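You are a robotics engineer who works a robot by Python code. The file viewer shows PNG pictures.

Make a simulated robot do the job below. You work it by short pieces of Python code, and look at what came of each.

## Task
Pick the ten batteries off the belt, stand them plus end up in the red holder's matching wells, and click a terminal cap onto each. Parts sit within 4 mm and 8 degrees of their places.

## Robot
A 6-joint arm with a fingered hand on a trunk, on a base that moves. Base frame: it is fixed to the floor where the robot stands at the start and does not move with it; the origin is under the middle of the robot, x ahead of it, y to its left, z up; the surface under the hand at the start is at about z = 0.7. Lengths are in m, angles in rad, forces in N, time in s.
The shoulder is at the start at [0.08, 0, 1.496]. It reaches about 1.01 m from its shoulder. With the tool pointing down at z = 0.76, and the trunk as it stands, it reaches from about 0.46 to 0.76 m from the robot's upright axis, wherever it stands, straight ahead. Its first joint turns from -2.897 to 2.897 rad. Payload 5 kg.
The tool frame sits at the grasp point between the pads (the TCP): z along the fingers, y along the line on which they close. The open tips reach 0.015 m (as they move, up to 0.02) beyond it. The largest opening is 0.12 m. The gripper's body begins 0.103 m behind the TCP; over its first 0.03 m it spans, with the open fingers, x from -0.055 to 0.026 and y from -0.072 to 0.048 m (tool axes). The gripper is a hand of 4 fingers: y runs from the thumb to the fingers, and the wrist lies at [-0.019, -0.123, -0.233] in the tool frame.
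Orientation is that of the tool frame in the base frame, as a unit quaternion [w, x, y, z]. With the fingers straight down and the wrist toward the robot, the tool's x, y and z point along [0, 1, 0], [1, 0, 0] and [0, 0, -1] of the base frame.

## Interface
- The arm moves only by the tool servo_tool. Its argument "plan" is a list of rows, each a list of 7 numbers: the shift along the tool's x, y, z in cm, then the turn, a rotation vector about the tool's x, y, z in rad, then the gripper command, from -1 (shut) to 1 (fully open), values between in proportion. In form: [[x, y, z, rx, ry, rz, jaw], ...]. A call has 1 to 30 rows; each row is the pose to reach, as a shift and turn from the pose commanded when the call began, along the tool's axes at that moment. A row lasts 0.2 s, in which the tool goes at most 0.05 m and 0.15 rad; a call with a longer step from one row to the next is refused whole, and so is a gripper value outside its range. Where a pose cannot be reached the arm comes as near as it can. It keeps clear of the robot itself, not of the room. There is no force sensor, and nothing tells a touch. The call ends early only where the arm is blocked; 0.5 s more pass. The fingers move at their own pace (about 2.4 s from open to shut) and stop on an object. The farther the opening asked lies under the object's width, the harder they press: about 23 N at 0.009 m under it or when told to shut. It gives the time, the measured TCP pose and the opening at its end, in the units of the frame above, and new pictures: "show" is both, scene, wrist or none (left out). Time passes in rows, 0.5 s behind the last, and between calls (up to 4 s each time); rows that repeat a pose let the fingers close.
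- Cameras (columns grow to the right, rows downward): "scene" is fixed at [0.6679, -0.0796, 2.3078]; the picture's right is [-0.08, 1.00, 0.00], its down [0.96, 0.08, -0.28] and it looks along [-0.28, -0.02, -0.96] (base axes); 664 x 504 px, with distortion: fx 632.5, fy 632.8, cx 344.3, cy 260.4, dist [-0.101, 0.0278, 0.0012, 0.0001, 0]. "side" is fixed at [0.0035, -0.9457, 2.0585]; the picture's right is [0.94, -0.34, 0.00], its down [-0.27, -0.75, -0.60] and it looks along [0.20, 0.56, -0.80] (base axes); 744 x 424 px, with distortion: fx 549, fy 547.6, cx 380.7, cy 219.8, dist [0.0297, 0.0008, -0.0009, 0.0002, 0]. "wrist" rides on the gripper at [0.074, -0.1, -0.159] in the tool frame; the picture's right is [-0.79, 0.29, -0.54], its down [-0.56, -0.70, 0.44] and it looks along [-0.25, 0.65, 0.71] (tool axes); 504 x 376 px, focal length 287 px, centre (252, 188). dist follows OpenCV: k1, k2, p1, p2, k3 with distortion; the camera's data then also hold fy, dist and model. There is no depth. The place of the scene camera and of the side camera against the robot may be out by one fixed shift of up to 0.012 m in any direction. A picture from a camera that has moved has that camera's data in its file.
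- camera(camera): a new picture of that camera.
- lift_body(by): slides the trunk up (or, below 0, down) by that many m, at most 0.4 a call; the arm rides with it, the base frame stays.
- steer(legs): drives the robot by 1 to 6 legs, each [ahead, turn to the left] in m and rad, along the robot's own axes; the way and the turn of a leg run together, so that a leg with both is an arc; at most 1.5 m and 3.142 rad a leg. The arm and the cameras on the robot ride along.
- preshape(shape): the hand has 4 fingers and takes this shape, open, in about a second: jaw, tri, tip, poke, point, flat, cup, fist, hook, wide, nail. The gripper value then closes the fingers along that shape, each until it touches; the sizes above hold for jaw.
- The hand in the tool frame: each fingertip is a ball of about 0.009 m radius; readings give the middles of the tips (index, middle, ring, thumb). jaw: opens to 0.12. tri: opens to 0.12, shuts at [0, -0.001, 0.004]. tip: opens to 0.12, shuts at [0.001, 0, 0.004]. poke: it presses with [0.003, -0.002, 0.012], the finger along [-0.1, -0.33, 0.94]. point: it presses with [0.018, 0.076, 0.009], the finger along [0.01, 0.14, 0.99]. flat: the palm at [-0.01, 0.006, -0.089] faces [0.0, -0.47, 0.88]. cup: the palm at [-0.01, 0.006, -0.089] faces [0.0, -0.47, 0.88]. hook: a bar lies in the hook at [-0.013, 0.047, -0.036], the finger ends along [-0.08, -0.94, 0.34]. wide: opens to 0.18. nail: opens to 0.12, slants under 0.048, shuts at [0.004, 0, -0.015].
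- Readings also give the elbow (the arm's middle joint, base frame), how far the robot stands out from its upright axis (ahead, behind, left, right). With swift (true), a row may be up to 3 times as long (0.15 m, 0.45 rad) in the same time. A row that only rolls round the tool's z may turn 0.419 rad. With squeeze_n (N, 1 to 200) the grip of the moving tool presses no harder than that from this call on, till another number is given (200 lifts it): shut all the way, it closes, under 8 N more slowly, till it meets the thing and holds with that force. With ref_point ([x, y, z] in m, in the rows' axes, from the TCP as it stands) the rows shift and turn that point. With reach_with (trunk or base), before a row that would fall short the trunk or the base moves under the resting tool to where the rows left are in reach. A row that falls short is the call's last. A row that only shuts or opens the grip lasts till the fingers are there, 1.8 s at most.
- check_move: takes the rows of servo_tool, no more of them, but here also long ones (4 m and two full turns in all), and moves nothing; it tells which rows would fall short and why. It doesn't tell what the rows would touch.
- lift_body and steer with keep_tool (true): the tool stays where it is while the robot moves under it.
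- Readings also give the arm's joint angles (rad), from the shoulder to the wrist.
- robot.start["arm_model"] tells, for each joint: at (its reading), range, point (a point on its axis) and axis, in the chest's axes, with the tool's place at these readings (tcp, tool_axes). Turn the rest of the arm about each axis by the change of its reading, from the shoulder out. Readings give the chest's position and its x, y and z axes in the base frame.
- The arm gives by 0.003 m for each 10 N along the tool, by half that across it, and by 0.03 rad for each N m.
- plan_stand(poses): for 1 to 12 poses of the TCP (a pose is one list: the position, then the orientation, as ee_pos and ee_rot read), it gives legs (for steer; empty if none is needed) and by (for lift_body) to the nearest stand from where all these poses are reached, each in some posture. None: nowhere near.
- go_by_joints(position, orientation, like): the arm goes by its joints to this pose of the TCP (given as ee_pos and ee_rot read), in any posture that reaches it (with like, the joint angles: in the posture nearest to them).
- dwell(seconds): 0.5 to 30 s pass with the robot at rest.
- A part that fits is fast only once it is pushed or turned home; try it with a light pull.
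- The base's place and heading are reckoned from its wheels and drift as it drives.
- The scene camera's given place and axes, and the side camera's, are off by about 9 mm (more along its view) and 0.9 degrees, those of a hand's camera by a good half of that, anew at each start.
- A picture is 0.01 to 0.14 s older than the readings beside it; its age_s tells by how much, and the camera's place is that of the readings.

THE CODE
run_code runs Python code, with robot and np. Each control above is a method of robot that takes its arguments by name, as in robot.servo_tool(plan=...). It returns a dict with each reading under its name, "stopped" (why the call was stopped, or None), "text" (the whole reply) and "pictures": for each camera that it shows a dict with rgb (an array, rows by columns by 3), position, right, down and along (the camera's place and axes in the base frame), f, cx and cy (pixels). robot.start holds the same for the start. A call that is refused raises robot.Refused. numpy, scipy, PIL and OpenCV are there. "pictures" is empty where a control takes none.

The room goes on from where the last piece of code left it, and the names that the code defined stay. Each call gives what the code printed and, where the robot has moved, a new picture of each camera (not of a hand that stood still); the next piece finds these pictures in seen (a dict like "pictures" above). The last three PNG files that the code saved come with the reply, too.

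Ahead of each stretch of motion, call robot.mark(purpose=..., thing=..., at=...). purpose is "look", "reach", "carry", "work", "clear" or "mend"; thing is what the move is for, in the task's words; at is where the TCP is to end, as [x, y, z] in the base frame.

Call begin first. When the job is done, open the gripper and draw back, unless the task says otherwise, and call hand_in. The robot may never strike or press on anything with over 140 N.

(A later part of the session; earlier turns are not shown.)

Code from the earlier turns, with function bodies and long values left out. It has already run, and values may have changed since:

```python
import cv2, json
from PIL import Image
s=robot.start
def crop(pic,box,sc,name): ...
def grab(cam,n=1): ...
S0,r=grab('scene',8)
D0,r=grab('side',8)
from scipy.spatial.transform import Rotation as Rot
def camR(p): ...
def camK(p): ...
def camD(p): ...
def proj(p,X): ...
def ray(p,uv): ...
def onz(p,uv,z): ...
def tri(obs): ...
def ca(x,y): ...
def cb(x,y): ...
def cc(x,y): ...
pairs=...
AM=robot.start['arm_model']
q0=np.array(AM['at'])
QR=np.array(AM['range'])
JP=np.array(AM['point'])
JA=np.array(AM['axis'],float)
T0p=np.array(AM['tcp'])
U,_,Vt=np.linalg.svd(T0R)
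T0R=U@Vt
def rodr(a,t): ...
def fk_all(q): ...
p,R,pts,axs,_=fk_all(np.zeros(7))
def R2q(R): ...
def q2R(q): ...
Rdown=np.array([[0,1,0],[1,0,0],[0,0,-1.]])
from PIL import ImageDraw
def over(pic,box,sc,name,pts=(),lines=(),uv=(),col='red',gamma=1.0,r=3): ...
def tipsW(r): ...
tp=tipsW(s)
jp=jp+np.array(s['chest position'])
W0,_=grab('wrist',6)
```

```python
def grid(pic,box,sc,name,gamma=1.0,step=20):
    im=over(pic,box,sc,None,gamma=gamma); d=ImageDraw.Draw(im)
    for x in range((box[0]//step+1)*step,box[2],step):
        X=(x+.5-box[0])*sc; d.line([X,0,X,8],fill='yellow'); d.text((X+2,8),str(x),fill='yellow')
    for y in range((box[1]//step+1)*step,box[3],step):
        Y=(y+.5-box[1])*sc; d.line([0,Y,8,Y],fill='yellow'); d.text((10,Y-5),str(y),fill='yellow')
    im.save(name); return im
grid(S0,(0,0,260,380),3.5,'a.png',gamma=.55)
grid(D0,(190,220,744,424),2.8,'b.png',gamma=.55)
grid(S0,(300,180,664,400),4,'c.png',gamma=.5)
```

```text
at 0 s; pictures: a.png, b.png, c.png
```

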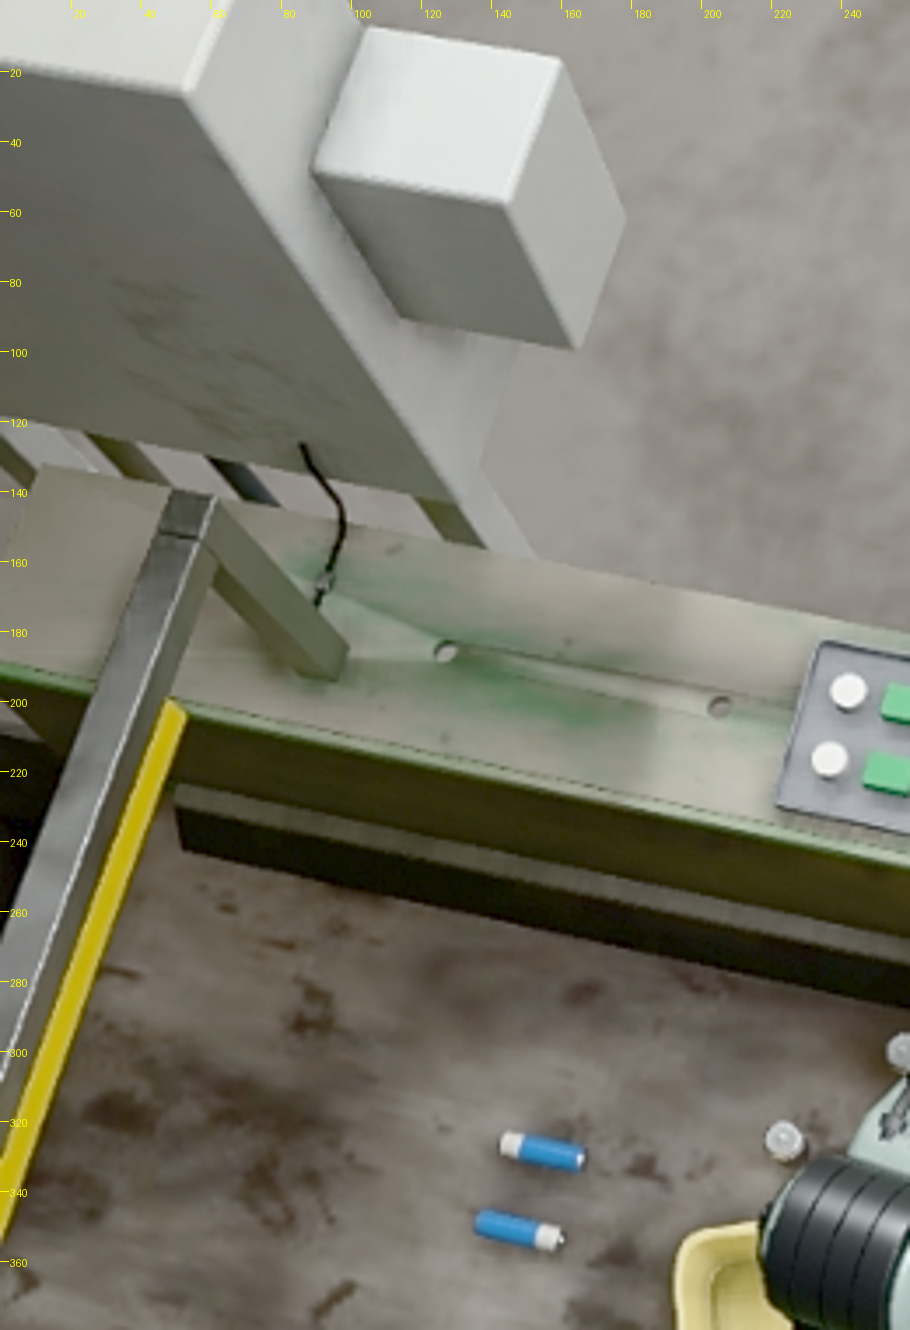

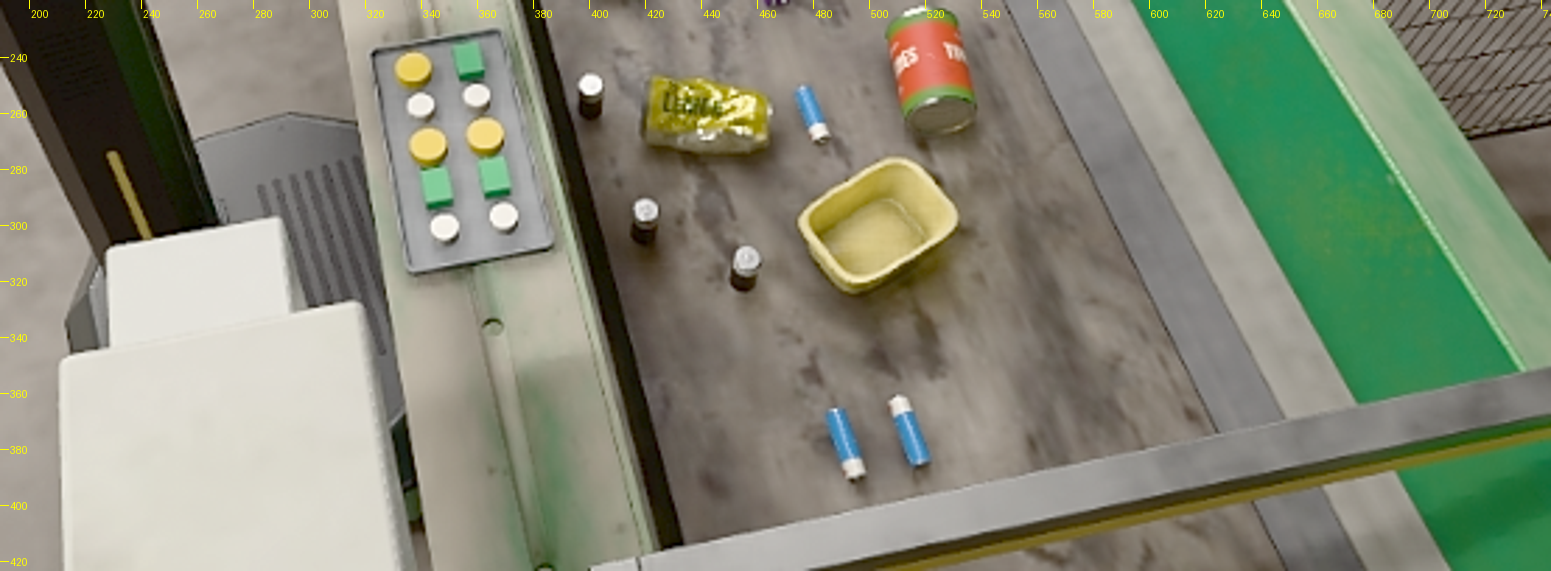

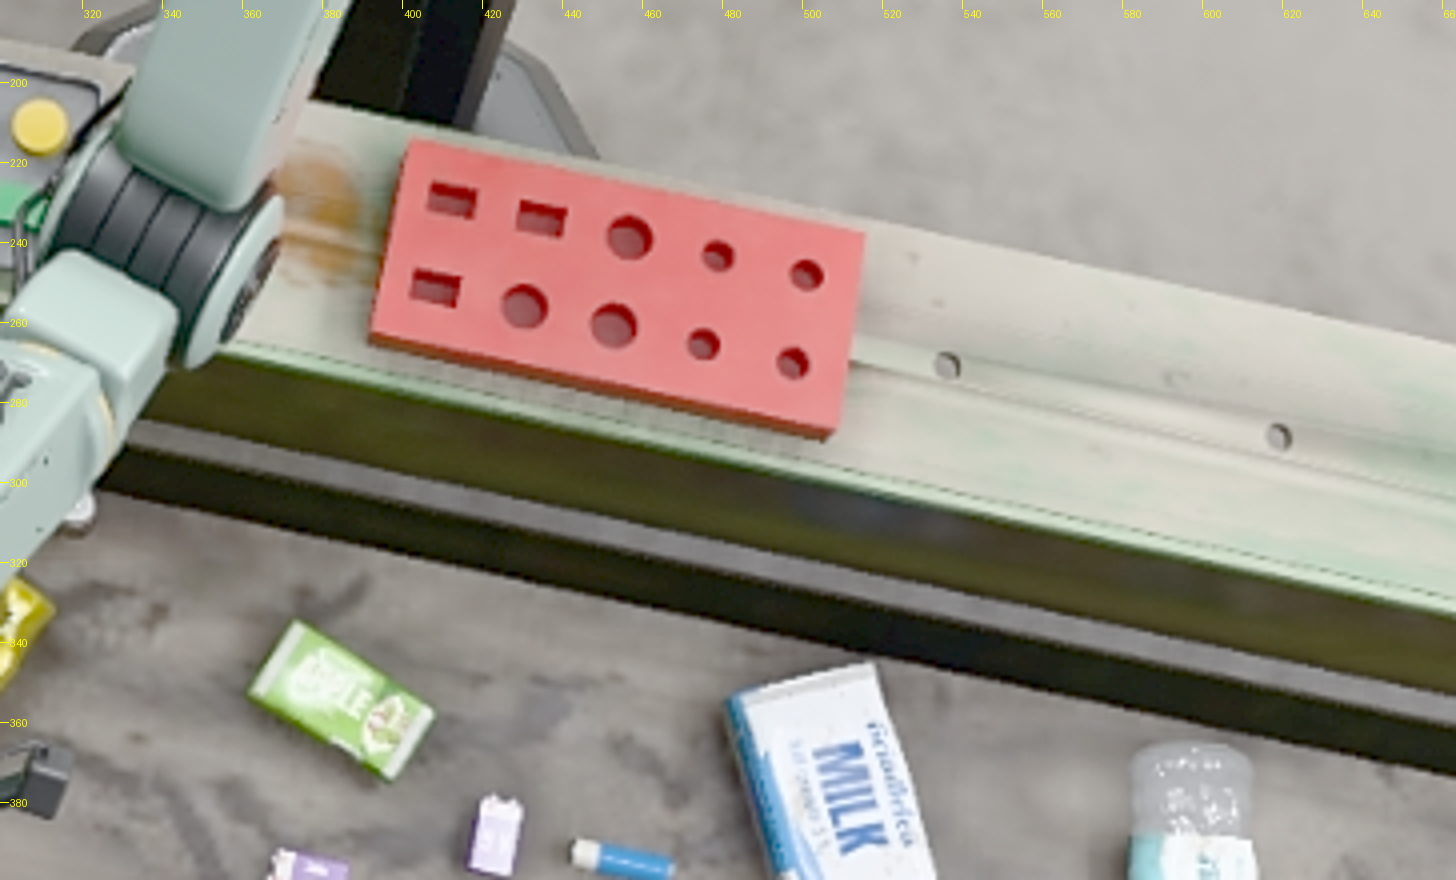

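```python
def c1(x,y): return (x/3.5-.5,y/3.5-.5)
def c2(x,y): return (190+x/2.8-.5,220+y/2.8-.5)
def c3(x,y): return (300+x/4-.5,180+y/4-.5)
ang=np.arctan2(0.2200-0.1922,0.2335-0.0342); print(np.degrees(ang))
Uv=np.array([np.cos(ang),-np.sin(ang),0]); Vv=np.array([np.sin(ang),np.cos(ang),0])
def uvz(X): X=np.atleast_2d(X); return np.c_[X@Uv,X@Vv,X[:,2]].squeeze()
for k,(a,b) in {'cab':(c1(187,94),c2(360,303)),'box1':(c1(508,205),c2(280,218)),'box2':(c1(560,60),c2(106,248)),'hole':(c1(720,707),c2(492,325)),'hole2':(c1(446,652),c2(545,570)),'gantry':(c1(198,538),c2(638,558)),
   'tray1':(c1(820,642),c2(408,273)),'tray2':(c1(778,806),c2(553,247))}.items():
    X,e=tri([(S0,a),(D0,b)]); print(k,X,e,uvz(X))
def line3(p1,uv1,p2,uv2):
    # 3D line from two image lines
    n1=np.cross(*ray(p1,uv1)); n2=np.cross(*ray(p2,uv2)); n1/=np.linalg.norm(n1); n2/=np.linalg.norm(n2)
    d=np.cross(n1,n2); d/=np.linalg.norm(d)
    X=np.linalg.solve(np.array([n1,n2,Vv]),np.array([n1@p1['position'],n2@p2['position'],-0.3]))
    return X,d
for k,(a,b) in {'ledge_in':([c1(190,710),c1(900,862)],[c2(520,0),c2(660,550)]),'ledge_out':([c1(540,557),c1(900,632)],[c2(342,0),c2(430,570)]),'skirt':([c1(183,850),c1(900,1004)],[c2(543,0),c2(682,545)])}.items():
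    X,d=line3(S0,a,D0,b); print(k,uvz(X),d)
print('skirt top edge z=.79', uvz(onz(S0,[c1(178,805),c1(900,963),c3(1400,712)],0.78)))
print('wall foot', uvz(onz(S0,[c1(178,785),c1(900,938),c3(1400,683)],0.78)))
print('yellow bar', uvz(onz(S0,[c1(187,712),c1(5,1240)],0.935)),uvz(onz(S0,[c1(187,712),c1(5,1240)],1.0)))
print('gantry foot', uvz(onz(S0,[c1(340,682)],0.935)))
print('far wall top', uvz(onz(D0,[c2(1285,0),c2(1525,368)],0.935)), 'belt far',uvz(onz(D0,[c2(1010,0),c2(1215,430)],0.74)))
for k,(a,b) in pairs.items():
    X,e=tri([(S0,a),(D0,b)]); print(k,uvz(X))
```

```text
7.9408485876584995
cab [ 0.0345 -0.6317  1.42  ] [0.001 0.001] [ 0.1215 -0.6209  1.42  ]
box1 [ 0.0125 -0.5092  1.3027] [0.0007 0.0007] [ 0.0827 -0.5026  1.3027]
box2 [-0.0804 -0.4968  1.3057] [0.0013 0.0013] [-0.0109 -0.5032  1.3057]
hole [ 0.1505 -0.448   0.9367] [0.0021 0.0021] [ 0.211  -0.4229  0.9367]
hole2 [ 0.1255 -0.6398  0.9393] [0.0034 0.0034] [ 0.2127 -0.6164  0.9393]
gantry [ 0.1534 -0.7118  1.1601] [0.0022 0.0022] [ 0.2502 -0.6838  1.1601]
tray1 [ 0.1013 -0.3859  0.9436] [0.0022 0.0022] [ 0.1537 -0.3682  0.9436]
tray2 [ 0.2182 -0.3998  0.9375] [0.0007 0.0007] [ 0.2713 -0.3658  0.9375]
ledge_in [ 0.2937 -0.3     0.9448] [0.1398 0.99   0.0176]
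ledge_out [ 0.134  -0.3     0.9355] [0.1519 0.988  0.0283]
skirt [ 0.3431 -0.3     0.7455] [0.1408 0.9881 0.0617]
skirt top edge z=.79 [[ 0.3234 -0.8527  0.78  ]
 [ 0.3211 -0.2913  0.78  ]
 [ 0.313   0.704   0.78  ]]
wall foot [[ 0.3084 -0.8583  0.78  ]
 [ 0.3031 -0.2961  0.78  ]
 [ 0.295   0.7023  0.78  ]]
yellow bar [[ 0.2943 -0.7825  0.935 ]
 [ 0.6612 -0.7756  0.935 ]] [[ 0.3122 -0.7448  1.    ]
 [ 0.6618 -0.7382  1.    ]]
gantry foot [ 0.2508 -0.6848  0.935 ]
far wall top [[ 0.9734 -0.2572  0.935 ]
 [ 0.9758 -0.6181  0.935 ]] belt far [[ 0.8355 -0.0785  0.74  ]
 [ 0.8256 -0.5607  0.74  ]]
w_r1 [0.1856 0.0604 0.966 ]
w_r2 [0.2379 0.0606 0.9645]
w_r3 [0.1854 0.1106 0.9663]
w_C1 [0.2381 0.1111 0.9653]
w_C2 [0.1851 0.1615 0.9659]
w_C3 [0.238  0.1611 0.9672]
w_A1 [0.1854 0.2116 0.967 ]
w_A2 [0.2383 0.2115 0.9667]
w_A3 [0.1857 0.2617 0.9672]
h_c1 [0.1542 0.0293 0.9669]
h_c2 [0.2709 0.0301 0.9659]
h_c3 [0.1551 0.2905 0.9697]
cw1 [ 0.1879 -0.3382  0.9538]
cw2 [ 0.2368 -0.3377  0.9526]
cg1 [ 0.1878 -0.298   0.9536]
cg2 [ 0.2364 -0.2974  0.9521]
cy1 [ 0.1876 -0.2579  0.953 ]
cy2 [ 0.2365 -0.2577  0.9518]
cw3 [ 0.1879 -0.2178  0.9531]
cw4 [ 0.2365 -0.2179  0.9519]
cy3 [ 0.1875 -0.1779  0.9524]
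A1 [ 0.5036 -0.5111  0.7515]
A2 [ 0.5622 -0.5112  0.75  ]
C1 [ 0.4619 -0.3367  0.7846]
C2 [ 0.3824 -0.2704  0.7886]
C3 [ 0.3653 -0.1193  0.7834]
V1 [ 0.59   -0.011   0.7556]
V2 [0.5509 0.0665 0.7547]
V3 [0.5042 0.171  0.7573]
A4p [0.5018 0.2251 0.756 ]
A3m [ 0.5812 -0.1489  0.7524]
at 0 s; pictures: none, as the robot has not moved
```

```python
robot.mark(purpose='reach',thing='battery',at=[0.6851,-0.2041,1.1292])
r=robot.preshape(shape='tip'); print(r['text'])
S1,_=grab('scene',4); D1,_=grab('side',4); W1,_=grab('wrist',4)
tp=tipsW(r)
over(D1,(480,30,620,170),8,'a.png',tp,r=6,gamma=.7)
over(W1,(0,0,504,376),2.5,'c.png',tp,r=6,gamma=.7)
d=np.abs(S1['rgb'].astype(int)-S0['rgb']).max(2); Image.fromarray(np.clip(d*5,0,255).astype(np.uint8)).save('b.png')
LOG=[dict(r=s,scene=S0,side=D0,wrist=W0),dict(r=r,scene=S1,side=D1,wrist=W1)]
```

```text
time_s: 0.9
ee_pos: [0.6849, -0.2041, 1.1293]
ee_rot: [0.0, 0.707, 0.707, 0.0]
finger_gap: 0.1161
shape: tip
fingertips: [[-0.0001, 0.0642, 0.0052], [-0.0119, -0.0045, -0.0495], [-0.0328, -0.0082, -0.0644], [-0.0006, -0.0704, 0.0019]]
joint angles: [0.435, 0.557, 0.0, 1.723, 0.257, -1.676, -0.328]
elbow: [0.3033, -0.1021, 1.1728]
trunk travel left (down, up): [-0.775, 0.065]
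robot x, y, heading: [0.0013, 0.0032, 0.001]
stands out: [0.761, 0.296, 0.338, 0.338]
chest position: [-0.0006, -0.0002, 1.4952]
chest axes: [[1.0, 0.0, 0.0], [0.0, 1.0, 0.0001], [0.0, -0.0001, 1.0]]
at 1 s; pictures: scene, wrist, side, a.png, c.png, b.png
```

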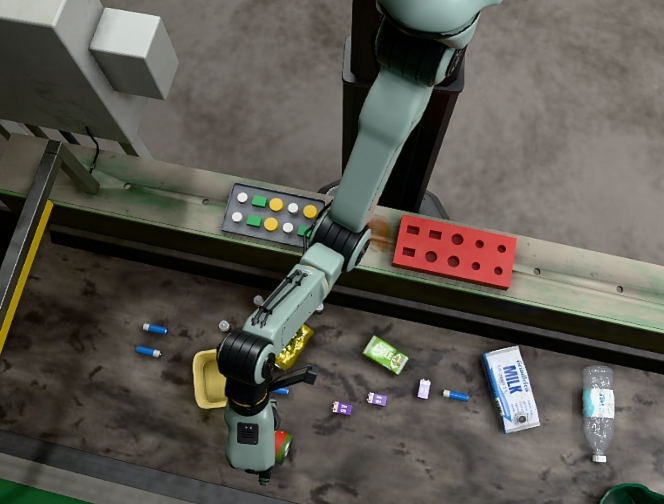

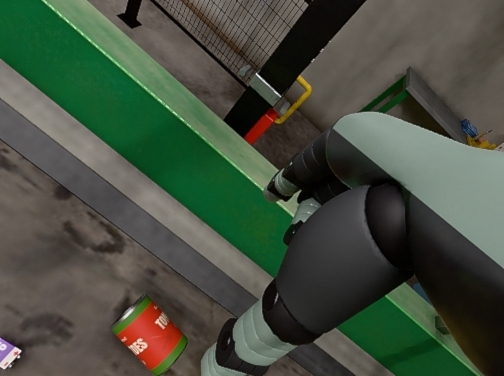

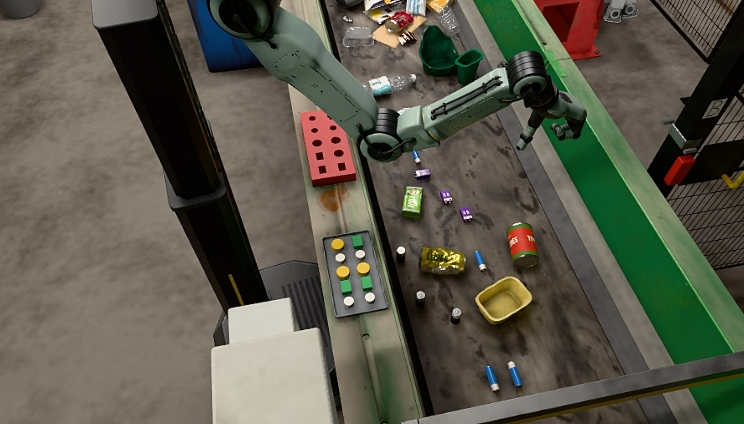

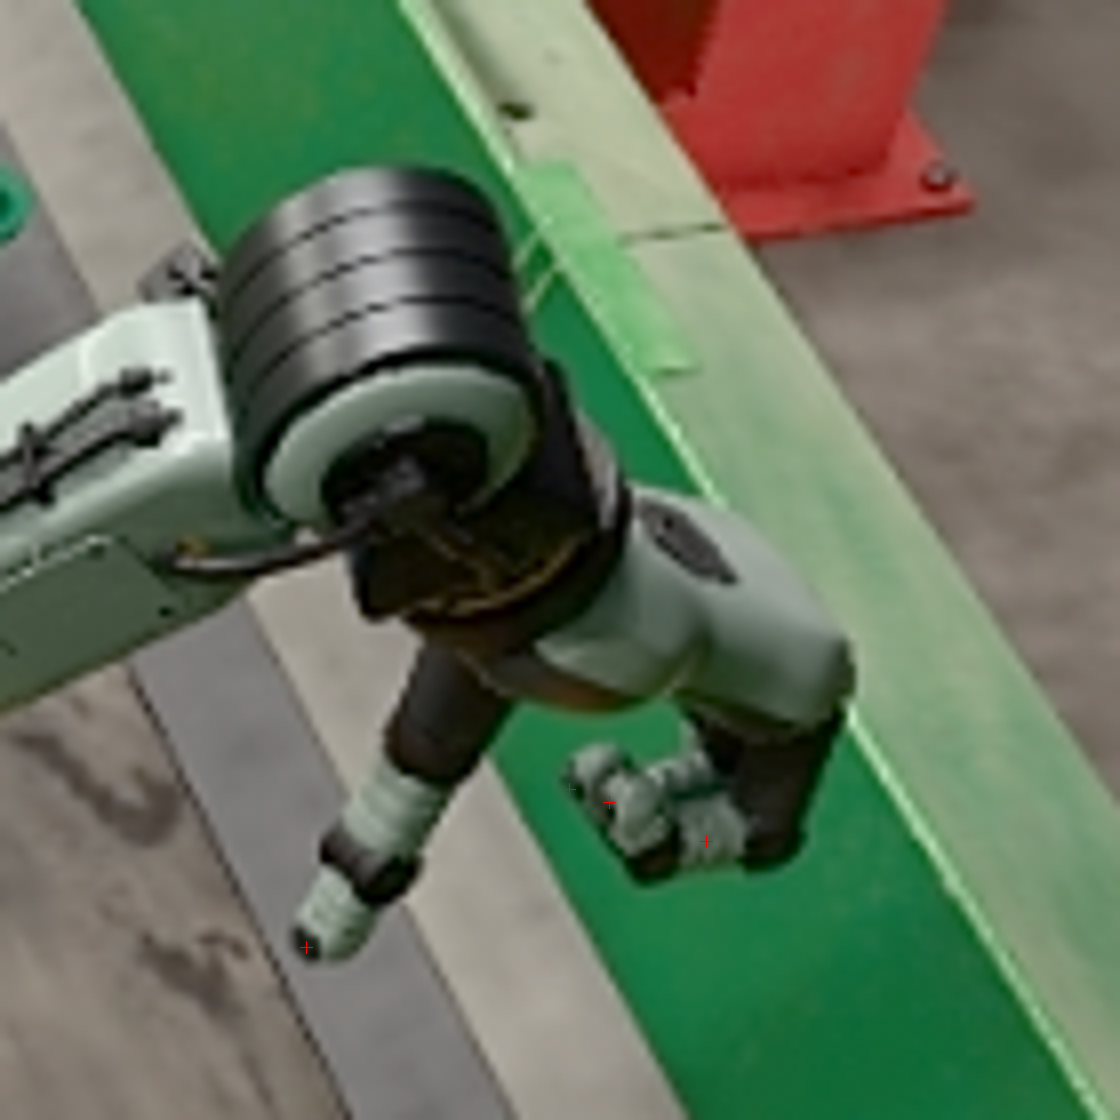

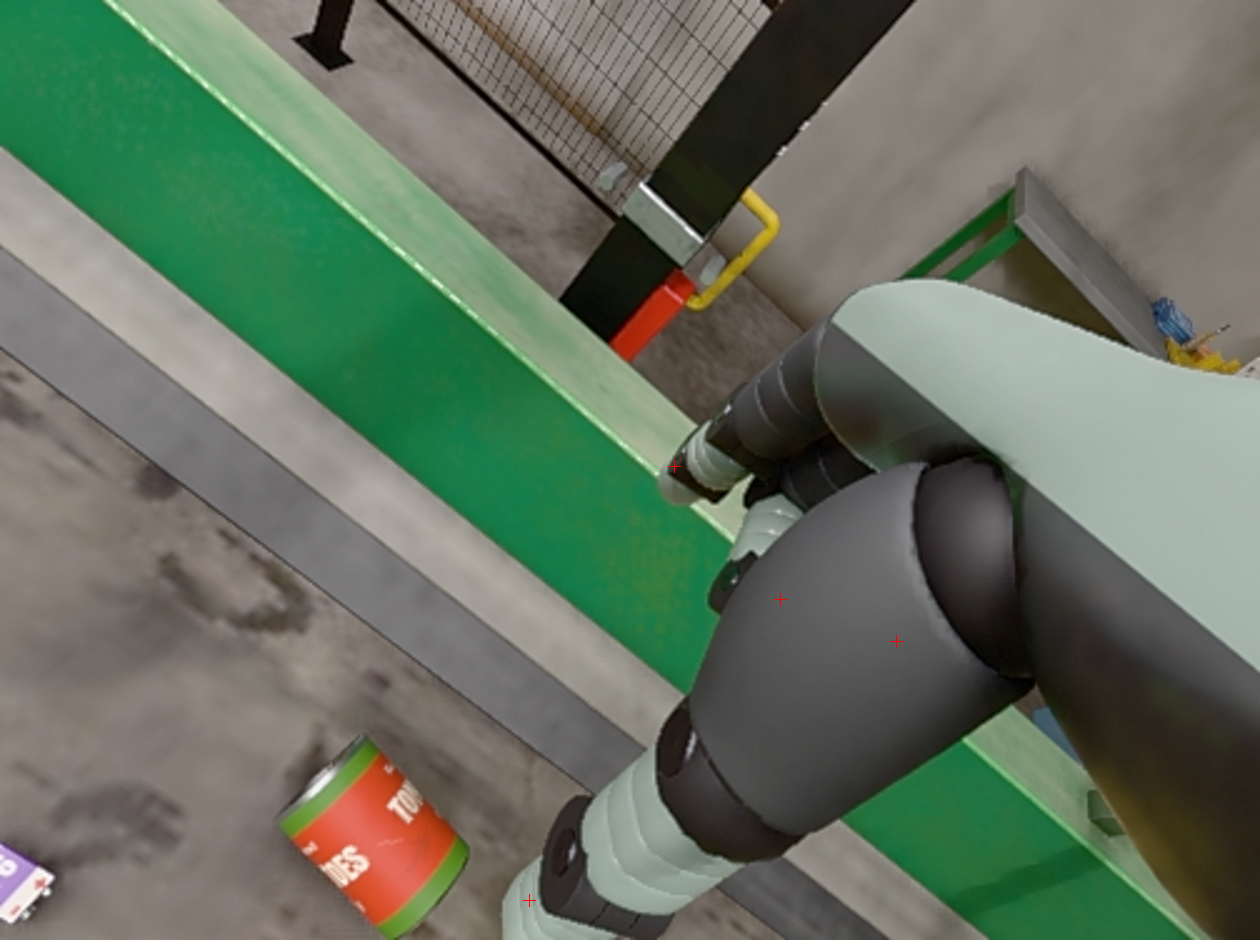

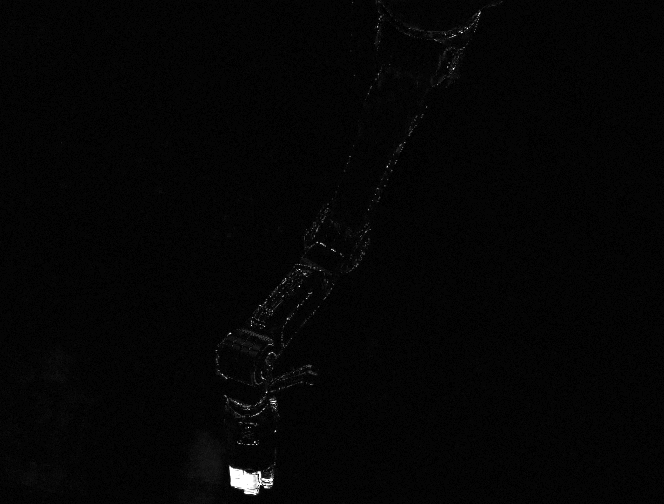

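```python
Rt=q2R(r['ee_rot']); pt=np.array(r['ee_pos'])
def cd(x,y): return (480+(x-23)/8-.5,30+(y+16)/8-.5)
def on_plane(p,uv,P0,n):
    d=ray(p,uv); t=((P0-p['position'])@n)/(d@n); return (p['position']+d*t[:,None]).squeeze()
for nm,xy,xt in [('ringDIP',(655,855),-.034),('ringPIP',(770,840),-.035),('ringMCP',(800,720),-.036),('ringtip',(628,795),-.033),('midtip',(597,768),-.012),('midDIP?',(605,815),-.013),('thumbIP',(372,868),0),('thumbMP',(415,780),0),('thumbbase',(475,680),0),('thumbtip',(330,930),0),('knuckle',(830,660),-.04),('palmheel',(590,690),-.05)]:
    X=on_plane(D1,cd(*xy),pt+Rt[:,0]*xt,Rt[:,0]); print(nm,Rt.T@(X-pt))
for nm,uv,z in [('tub',[(740,798),(872,703),(968,785),(820,897)],.79),('lemon',[(525,590),(700,600),(700,690),(520,690)],.78),('tomato',[(868,510),(965,495),(995,630),(890,650)],.785),('juice',[(467,345),(532,348),(520,450),(448,445)],.775)]:
    print(nm,uvz(onz(D0,[cc(*w) for w in uv],z)))
print('milk',uvz(onz(S0,[(482,353),(518,346),(540,425),(503,433)],.80)))
# trunk column
for nm,a,b in [('lowcol',(755/2.2,178/2.2),(385/2.2,460/2.2)),('lowcol2',(760/2.2,85/2.2),(365/2.2,385/2.2))]:
    print(nm,tri([(S0,a),(D0,b)]))
grid(S0,(320,0,520,220),5,'a.png',gamma=.45)
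grid(D0,(80,0,330,330),3.5,'b.png',gamma=.45)
```

```text
ringDIP [-0.034   0.0073 -0.0337]
ringPIP [-0.035   0.0462 -0.0273]
ringMCP [-0.036   0.0389 -0.077 ]
ringtip [-0.033  -0.0091 -0.0618]
midtip [-0.012  -0.0036 -0.0514]
midDIP? [-0.013   0.0041 -0.0313]
thumbIP [ 0.     -0.0614 -0.0204]
thumbMP [-0.     -0.0555 -0.0532]
thumbbase [ 0.     -0.0453 -0.0877]
thumbtip [-0.     -0.0699  0.002 ]
knuckle [-0.04    0.0371 -0.1031]
palmheel [-0.05   -0.0501 -0.1288]
tub [[ 0.5166 -0.313   0.79  ]
 [ 0.625  -0.2626  0.79  ]
 [ 0.6645 -0.3345  0.79  ]
 [ 0.544  -0.3907  0.79  ]]
lemon [[ 0.4233 -0.1195  0.78  ]
 [ 0.5406 -0.1531  0.78  ]
 [ 0.5187 -0.2234  0.78  ]
 [ 0.3994 -0.198   0.78  ]]
tomato [[ 0.6794 -0.1069  0.785 ]
 [ 0.7519 -0.1088  0.785 ]
 [ 0.7294 -0.2221  0.785 ]
 [ 0.6534 -0.2226  0.785 ]]
juice [[0.4379 0.112  0.775 ]
 [0.4858 0.0986 0.775 ]
 [0.4522 0.0051 0.775 ]
 [0.4014 0.0207 0.775 ]]
milk [[0.3945 0.2889 0.8   ]
 [0.3591 0.3717 0.8   ]
 [0.5322 0.4516 0.8   ]
 [0.5685 0.3687 0.8   ]]
lowcol (array([-0.1305, -0.1315,  1.1093]), array([0.0402, 0.0402]))
lowcol2 (array([-0.131 , -0.1351,  1.2328]), array([0.0211, 0.0211]))
at 1 s; pictures: a.png, b.png
```

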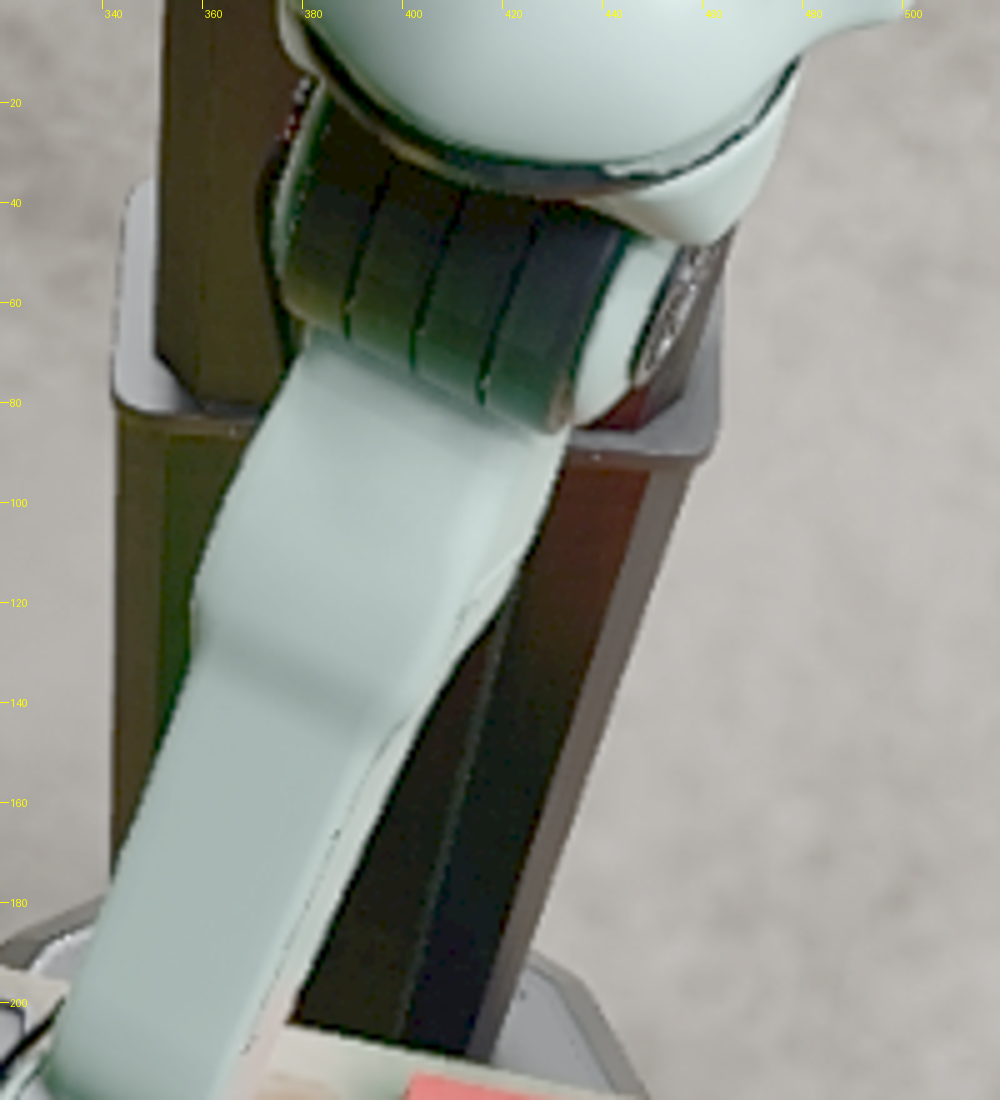

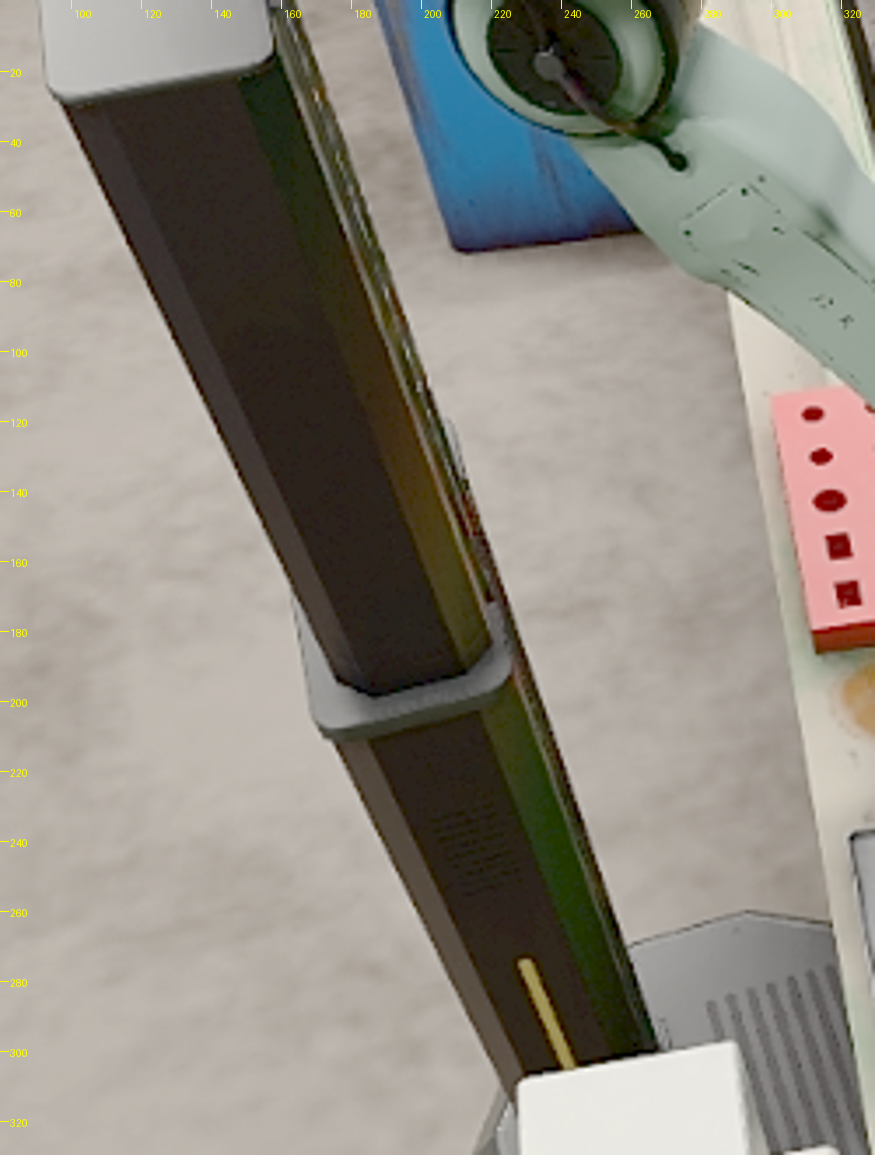

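```python
print(tri([(S0,(343,81)),(D0,(224,196))]),tri([(S0,(346,37)),(D0,(170,208))]))
lib=r'''
import numpy as np
from scipy.spatial.transform import Rotation as Rot
SH=np.array([0.0799,0.0,0.0]); UA=np.array([0.0387,-0.4072]); FA=np.array([-0.0387,-0.3398])
LU=np.linalg.norm(UA); LF=np.linalg.norm(FA)
WT=np.array([-0.0195,-0.1229,-0.233])
R00=np.array([[0,0.7986,-0.6018],[1,0,0],[0,-0.6018,-0.7986]]); U_,_,V_=np.linalg.svd(R00); R00=U_@V_
def Rz(t): c,s=np.cos(t),np.sin(t); return np.array([[c,-s,0],[s,c,0],[0,0,1.]])
def Ry(t): c,s=np.cos(t),np.sin(t); return np.array([[c,0,s],[0,1,0],[-s,0,c]])
def Rx(t): c,s=np.cos(t),np.sin(t); return np.array([[1,0,0],[0,c,-s],[0,s,c]])
def fk(q,B):
    # B=(x,y,heading,chest z); returns tcp,R,shoulder,elbow,wrist,R_upper,R_fore,R_5
    Rb=Rz(B[2]); sh=np.array([B[0],B[1],B[3]])+Rb@SH
    R1=Rb@Rz(-q[0])@Ry(-q[1]); el=sh+R1@np.array([UA[0],0,UA[1]])
    R2=R1@Ry(-q[3]); wr=el+R2@np.array([FA[0],0,FA[1]])
    R5=R2@Rz(-q[4]); R=R5@Ry(-q[5])@Rz(-q[6])@R00
    return wr-R@WT,R,sh,el,wr,R1,R2,R5
def wrap(a): return (a+np.pi)%(2*np.pi)-np.pi
aU=np.arctan2(UA[0],-UA[1]); aF=np.arctan2(FA[0],-FA[1])
def ik(p,R,B,back=False):
    Rb=Rz(B[2]); w=Rb.T@(p+R@WT-np.array([B[0],B[1],B[3]]))-SH
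    d=np.linalg.norm(w); c=(d*d-LU*LU-LF*LF)/(2*LU*LF)
    if abs(c)>1: return []
    g=np.arccos(c); q4=g+aU-aF; out=[]
    for sg in ((1,-1) if back else (1,)):
        rho=sg*np.hypot(w[0],w[1]); q1=-np.arctan2(sg*w[1],sg*w[0])
        th=np.arctan2(rho,-w[2]); q2=th-np.arctan2(LF*np.sin(g),LU+LF*np.cos(g))-aU
        R2=Rb@Rz(-q1)@Ry(-q2-q4); M=R2.T@R@R00.T
        for f in (1,-1):
            b=f*np.arccos(np.clip(M[2,2],-1,1)); a=np.arctan2(f*M[1,2],f*M[0,2]); cc=np.arctan2(f*M[2,1],-f*M[2,0])
            out.append(np.array([q1,q2,0,q4,-a,-b,-cc]))
    return out
'''
open('kin.py','w').write(lib); exec(lib)
B0=np.array([0,0,0,1.4955])
qq=np.array(r['joint angles']); print(fk(qq,B0)[:5]); print(ik(np.array(r['ee_pos']),q2R(r['ee_rot']),B0))
def margin(q):
    m=np.minimum(q-QR[:,0],QR[:,1]-q); m[2]=9; return m.min()
Ruv=np.array([Uv,Vv,[0,0,1.]])   # world->uvz
def W(u,v,z): return Ruv.T@np.array([u,v,z],float)
def box(c,h,yaw=0): return (np.array(c,float),np.array(h,float),yaw)
def boxr(u0,u1,v0,v1,z0,z1): return box([(u0+u1)/2,(v0+v1)/2,(z0+z1)/2],[(u1-u0)/2,(v1-v0)/2,(z1-z0)/2])
ENV={'ledge':boxr(.134,.297,-2,2,.5,.938),'skirt':boxr(.29,.345,-2,2,.5,.785),'belt':boxr(.29,1,-2,2,.5,.74),'far':boxr(.96,1.15,-2,2,.5,.94),
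'cab':boxr(-.12,.125,-1.1,-.62,.5,1.42),'cbox':boxr(-.015,.085,-.62,-.50,1.08,1.305),'gantry':boxr(.2,1.1,-.73,-.68,1.12,1.165),'gpost':boxr(.215,.255,-.73,-.68,.9,1.165),'curtain':boxr(.29,1,-.8,-.74,.9,1.1),
'holder':boxr(.154,.271,.029,.291,.93,.967),'tray':boxr(.153,.272,-.368,-.147,.93,.954),
'tub':box([.588,-.325,.765],[.065,.047,.028],np.radians(22)),'lemon':box([.47,-.174,.77],[.063,.036,.032],np.radians(-14)),'tomato':box([.704,-.165,.778],[.038,.058,.038],np.radians(-11)),
'juice':box([.444,.059,.757],[.026,.05,.018],np.radians(-20)),'milk':box([.464,.37,.77],[.095,.046,.035],np.radians(25))}
def hand_spheres(gap=0.04):
    g=gap/2+.009
    L=[]
    def cap(a,b,r,n): 
        for t in np.linspace(0,1,n): L.append(np.r_[np.array(a)*(1-t)+np.array(b)*t,r])
    cap([0,-g,.004],[0,-g-.012,-.02],.010,3); cap([0,-g-.012,-.02],[0,-.04-g*.2,-.053],.012,3); cap([0,-.04-g*.2,-.053],[0,-.045,-.1],.019,3)
    cap([0,g,.004],[.002,g+.014,-.012],.010,3); cap([.002,g+.014,-.012],[.005,.045+g*.2,-.04],.011,3); cap([.005,.045+g*.2,-.04],[.008,.035,-.085],.012,3)
    cap([-.012,-.004,-.05],[-.013,.005,-.027],.011,2); cap([-.013,.005,-.027],[-.014,.04,-.027],.012,3); cap([-.014,.04,-.027],[-.014,.037,-.08],.012,3)
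    cap([-.033,-.008,-.063],[-.034,.007,-.035],.011,2); cap([-.034,.007,-.035],[-.035,.044,-.03],.012,3); cap([-.035,.044,-.03],[-.036,.039,-.08],.012,3)
    for x in (-.038,-.015,.007): cap([x,.025,-.098],[x,-.048,-.135],.023,4)
    cap([-.0195,-.06,-.15],[-.0195,-.1,-.203],.043,3)
    cap([.015,-.085,-.18],[.075,-.108,-.172],.012,4); L.append(np.array([.078,-.108,-.17,.022]))
    return np.array(L)
HS=hand_spheres()
def arm_spheres(q,B):
    p,R,sh,el,wr,R1,R2,R5=fk(q,B); L=[]
    for t in np.linspace(.3,.9,5): L.append(np.r_[sh*(1-t)+el*t,.062])
    for y in (-.02,.02): L.append(np.r_[el+R1[:,1]*y,.065]); L.append(np.r_[wr+R5[:,1]*y,.052])
    e2=el+R2@np.array([-.0387,0,-.08])
    for t in np.linspace(0,.85,6): L.append(np.r_[e2*(1-t)+wr*t,.052])
    return np.array(L)
def clear_env(Sp,skip=(),env=None):
    X=Sp[:,:3]@Ruv.T; best=(9,None)
    for k,(c,h,yaw) in (env or ENV).items():
        if k in skip: continue
        d=X-c
        if yaw: d=d@Rz(yaw)
        e=np.abs(d)-h; dist=np.linalg.norm(np.maximum(e,0),axis=1)+np.minimum(e.max(1),0)-Sp[:,3]
        m=dist.min()
        if m<best[0]: best=(m,k,int(dist.argmin()))
    return best
def hand_world(p,R,hs=None):
    hs=HS if hs is None else hs
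    return np.c_[p+hs[:,:3]@R.T,hs[:,3]]
def clear_col(Sp,B):
    X=(Sp[:,:3]-np.array([B[0],B[1],0]))@Rz(B[2]); e=np.abs(X-[-.165,0,.9])-[.07,.13,.9]
    return (np.linalg.norm(np.maximum(e,0),axis=1)+np.minimum(e.max(1),0)-Sp[:,3]).min()
Z=np.array([0,0,1.])
def Rtool(yaw,tilt=0,roll=0):
    # yaw: direction of tool y measured from +u toward +v; tilt>0: index/camera side (+x) goes down; roll>0: finger side (+y) goes down
    return Ruv.T@Rz(yaw)@Rdown@Ry(-tilt)@Rx(roll)
print(Rtool(0,.5)[2],Rtool(0,0,.3)[2])
```

```text
(array([-0.0555, -0.1431,  1.1588]), array([0.0004, 0.0004])) (array([-0.1629, -0.1447,  1.165 ]), array([0.0025, 0.0025]))
(array([ 0.6847, -0.2047,  1.1293]), array([[ 0.0003,  1.    ,  0.0006],
       [ 1.    , -0.0003, -0.0012],
       [-0.0012,  0.0006, -1.    ]]), array([0.0799, 0.    , 1.4955]), array([ 0.3049, -0.1046,  1.1703]), array([ 0.5616, -0.2238,  1.3622]))
[array([ 0.4343,  0.5576,  0.    ,  1.7221,  0.2575, -1.6765, -0.327 ]), array([ 0.4343,  0.5576,  0.    ,  1.7221, -2.8841,  1.6765,  2.8146])]
[-0.4794  0.     -0.8776] [ 0.     -0.2955 -0.9553]
at 1 s; pictures: none, as the robot has not moved
```

```python
def clear_col(Sp,B):
    X=(Sp[:,:3]-np.array([B[0],B[1],0]))@Rz(B[2]); e=np.abs(X-[-.11,0,.9])-[.06,.135,.9]
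    return (np.linalg.norm(np.maximum(e,0),axis=1)+np.minimum(e.max(1),0)-Sp[:,3]).min()
def best_ik(p,R,B,mm=0.08,cl=0.02):
    out=[]
    for q in ik(p,R,B):
        if margin(q)<mm or q[3]<0.42: continue
        A=arm_spheres(q,B); c=clear_env(A)
        if c[0]<cl or clear_col(A,B)<0.02: continue
        out.append(q)
    return out
# plus direction angle measured from +u toward +v
def dirang(a,b,z):
    X=uvz(onz(S0,[a,b],z)); d=X[0]-X[1]; return np.degrees(np.arctan2(d[1],d[0])),np.linalg.norm(d)
print('A1',dirang(cb(92,186),cb(187,204),.75),'A2',dirang(cb(162,296),cb(64,276),.75),'A4',dirang(cb(1292,451),cb(1394,472),.75))
print('V1',dirang(cb(853,505),cb(926,519),.757),'V2',dirang(cb(993,468),cb(1066,483),.757),'V3',dirang(cb(1221,398),cb(1210,474),.757))
X=uvz(onz(D0,[cc(772,680),cc(748,604)],.75)); print('A3',X,np.degrees(np.arctan2(*(X[0]-X[1])[1::-1])))
BAT={'A1':(.5036,-.5111,-90),'A2':(.5622,-.5112,90),'A3':(.581,-.178,-90),'A4':(.502,.25,-90),'V1':(.59,-.011,-90),'V2':(.551,.0665,-90),'V3':(.504,.171,-180)}
CB={'C1':(.462,-.337),'C2':(.382,-.270),'C3':(.365,-.119)}
WELL={'r1':(.1855,.0604),'r2':(.238,.0604),'r3':(.1855,.1107),'c1':(.238,.1107),'c2':(.1855,.161),'c3':(.238,.161),'a1':(.1855,.2113),'a2':(.238,.2113),'a3':(.1855,.2616),'a4':(.238,.2616)}
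zs=[1.2,1.25,1.3,1.35,1.4,1.45,1.5,1.55]
def zstr(p,R,b): return ''.join('#' if best_ik(p,R,np.r_[b,z]) else '.' for z in zs)
for b in ([0,0,0],[-.1,0,0],[-.15,0,0],[-.2,0,0],[-.1,-.12,0],[-.15,-.15,0]):
    print('--- base',b)
    for k,(u,v,a) in BAT.items():
        o=[]
        for sg in (1,-1):
            yaw=np.radians(a+90*sg); R=Rtool(yaw,-sg*np.radians(40 if sg>0 else 45)); p=W(u,v,.752)
            o.append((sg,zstr(p,R,b),round(clear_env(hand_world(p,R),skip=('belt',))[0],3)))
        print(k,o)
    for w in ('r1','a4'):
        p=W(*WELL[w],.995)
        for tl in (50,-45):
            print(w,tl,' '.join('%d:%s'%(y,zstr(p,Rtool(np.radians(y),np.radians(tl)),b)) for y in range(-180,180,45)))
```

```text
A1 (np.float64(-87.44642357262973), np.float64(0.06263107586144594)) A2 (np.float64(92.00578530125574), np.float64(0.06428844805655462)) A4 (np.float64(-89.15399892520671), np.float64(0.06320328934838401))
V1 (np.float64(-87.92326402136916), np.float64(0.04463509481631292)) V2 (np.float64(-88.84711056636093), np.float64(0.044840941730278944)) V3 (np.float64(-177.29887686486552), np.float64(0.04627237141060513))
A3 [[ 0.579  -0.2093  0.75  ]
 [ 0.5825 -0.1451  0.75  ]] -93.09046033942913
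--- base [0, 0, 0]
A1 [(1, '........', np.float64(0.041)), (-1, '........', np.float64(0.056))]
A2 [(1, '........', np.float64(0.006)), (-1, '.....#..', np.float64(0.026))]
A3 [(1, '.....#..', np.float64(-0.013)), (-1, '........', np.float64(-0.01))]
A4 [(1, '........', np.float64(0.038)), (-1, '....#...', np.float64(0.045))]
V1 [(1, '......#.', np.float64(0.017)), (-1, '........', np.float64(-0.021))]
V2 [(1, '........', np.float64(0.025)), (-1, '........', np.float64(-0.005))]
V3 [(1, '........', np.float64(0.003)), (-1, '........', np.float64(0.006))]
r1 50 -180:........ -135:........ -90:........ -45:........ 0:........ 45:........ 90:........ 135:........
r1 -45 -180:........ -135:........ -90:........ -45:........ 0:........ 45:........ 90:........ 135:........
a4 50 -180:........ -135:........ -90:........ -45:........ 0:........ 45:......## 90:......## 135:........
a4 -45 -180:........ -135:........ -90:........ -45:......## 0:........ 45:........ 90:........ 135:........
--- base [-0.1, 0, 0]
A1 [(1, '........', np.float64(0.041)), (-1, '........', np.float64(0.056))]
A2 [(1, '........', np.float64(0.006)), (-1, '........', np.float64(0.026))]
A3 [(1, '........', np.float64(-0.013)), (-1, '........', np.float64(-0.01))]
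A4 [(1, '........', np.float64(0.038)), (-1, '........', np.float64(0.045))]
V1 [(1, '........', np.float64(0.017)), (-1, '........', np.float64(-0.021))]
V2 [(1, '........', np.float64(0.025)), (-1, '........', np.float64(-0.005))]
V3 [(1, '........', np.float64(0.003)), (-1, '........', np.float64(0.006))]
r1 50 -180:........ -135:........ -90:........ -45:........ 0:........ 45:......## 90:........ 135:........
r1 -45 -180:........ -135:........ -90:........ -45:......## 0:........ 45:........ 90:........ 135:........
a4 50 -180:........ -135:........ -90:........ -45:........ 0:........ 45:..###### 90:........ 135:........
a4 -45 -180:........ -135:........ -90:........ -45:........ 0:........ 45:....#### 90:........ 135:........
--- base [-0.15, 0, 0]
A1 [(1, '........', np.float64(0.041)), (-1, '........', np.float64(0.056))]
A2 [(1, '........', np.float64(0.006)), (-1, '........', np.float64(0.026))]
A3 [(1, '........', np.float64(-0.013)), (-1, '........', np.float64(-0.01))]
A4 [(1, '........', np.float64(0.038)), (-1, '........', np.float64(0.045))]
V1 [(1, '........', np.float64(0.017)), (-1, '........', np.float64(-0.021))]
V2 [(1, '........', np.float64(0.025)), (-1, '........', np.float64(-0.005))]
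V3 [(1, '........', np.float64(0.003)), (-1, '........', np.float64(0.006))]
r1 50 -180:........ -135:........ -90:........ -45:........ 0:........ 45:........ 90:........ 135:........
r1 -45 -180:........ -135:........ -90:........ -45:........ 0:........ 45:........ 90:........ 135:........
a4 50 -180:........ -135:........ -90:........ -45:........ 0:........ 45:..###### 90:........ 135:...###..
a4 -45 -180:........ -135:........ -90:........ -45:...#.... 0:........ 45:....#### 90:........ 135:........
--- base [-0.2, 0, 0]
A1 [(1, '........', np.float64(0.041)), (-1, '........', np.float64(0.056))]
A2 [(1, '........', np.float64(0.006)), (-1, '........', np.float64(0.026))]
A3 [(1, '........', np.float64(-0.013)), (-1, '........', np.float64(-0.01))]
A4 [(1, '........', np.float64(0.038)), (-1, '........', np.float64(0.045))]
V1 [(1, '........', np.float64(0.017)), (-1, '........', np.float64(-0.021))]
V2 [(1, '........', np.float64(0.025)), (-1, '........', np.float64(-0.005))]
V3 [(1, '........', np.float64(0.003)), (-1, '........', np.float64(0.006))]
r1 50 -180:........ -135:........ -90:........ -45:........ 0:.....### 45:........ 90:........ 135:........
r1 -45 -180:........ -135:........ -90:........ -45:........ 0:........ 45:.......# 90:........ 135:........
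a4 50 -180:........ -135:........ -90:........ -45:........ 0:.......# 45:.####### 90:........ 135:...#####
a4 -45 -180:........ -135:........ -90:........ -45:...##... 0:...#.... 45:....#### 90:.......# 135:........
--- base [-0.1, -0.12, 0]
A1 [(1, '........', np.float64(0.041)), (-1, '........', np.float64(0.056))]
A2 [(1, '........', np.float64(0.006)), (-1, '........', np.float64(0.026))]
A3 [(1, '........', np.float64(-0.013)), (-1, '........', np.float64(-0.01))]
A4 [(1, '........', np.float64(0.038)), (-1, '........', np.float64(0.045))]
V1 [(1, '........', np.float64(0.017)), (-1, '........', np.float64(-0.021))]
V2 [(1, '........', np.float64(0.025)), (-1, '........', np.float64(-0.005))]
V3 [(1, '........', np.float64(0.003)), (-1, '........', np.float64(0.006))]
r1 50 -180:........ -135:........ -90:........ -45:........ 0:........ 45:....#### 90:........ 135:........
r1 -45 -180:........ -135:........ -90:........ -45:.....### 0:........ 45:........ 90:........ 135:........
a4 50 -180:......## -135:........ -90:........ -45:........ 0:........ 45:..###### 90:...####. 135:...##...
a4 -45 -180:........ -135:........ -90:........ -45:...##### 0:........ 45:....#### 90:.....### 135:........
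--- base [-0.15, -0.15, 0]
A1 [(1, '........', np.float64(0.041)), (-1, '........', np.float64(0.056))]
A2 [(1, '........', np.float64(0.006)), (-1, '........', np.float64(0.026))]
A3 [(1, '........', np.float64(-0.013)), (-1, '........', np.float64(-0.01))]
A4 [(1, '........', np.float64(0.038)), (-1, '........', np.float64(0.045))]
V1 [(1, '........', np.float64(0.017)), (-1, '........', np.float64(-0.021))]
V2 [(1, '........', np.float64(0.025)), (-1, '........', np.float64(-0.005))]
V3 [(1, '........', np.float64(0.003)), (-1, '........', np.float64(0.006))]
r1 50 -180:........ -135:........ -90:........ -45:........ 0:........ 45:....#### 90:........ 135:........
r1 -45 -180:........ -135:........ -90:........ -45:........ 0:........ 45:....#... 90:........ 135:........
a4 50 -180:......## -135:........ -90:........ -45:........ 0:.......# 45:.####### 90:######## 135:...#####
a4 -45 -180:........ -135:........ -90:........ -45:..###### 0:..####.. 45:....#### 90:.....### 135:........
at 1 s; pictures: none, as the robot has not moved
```

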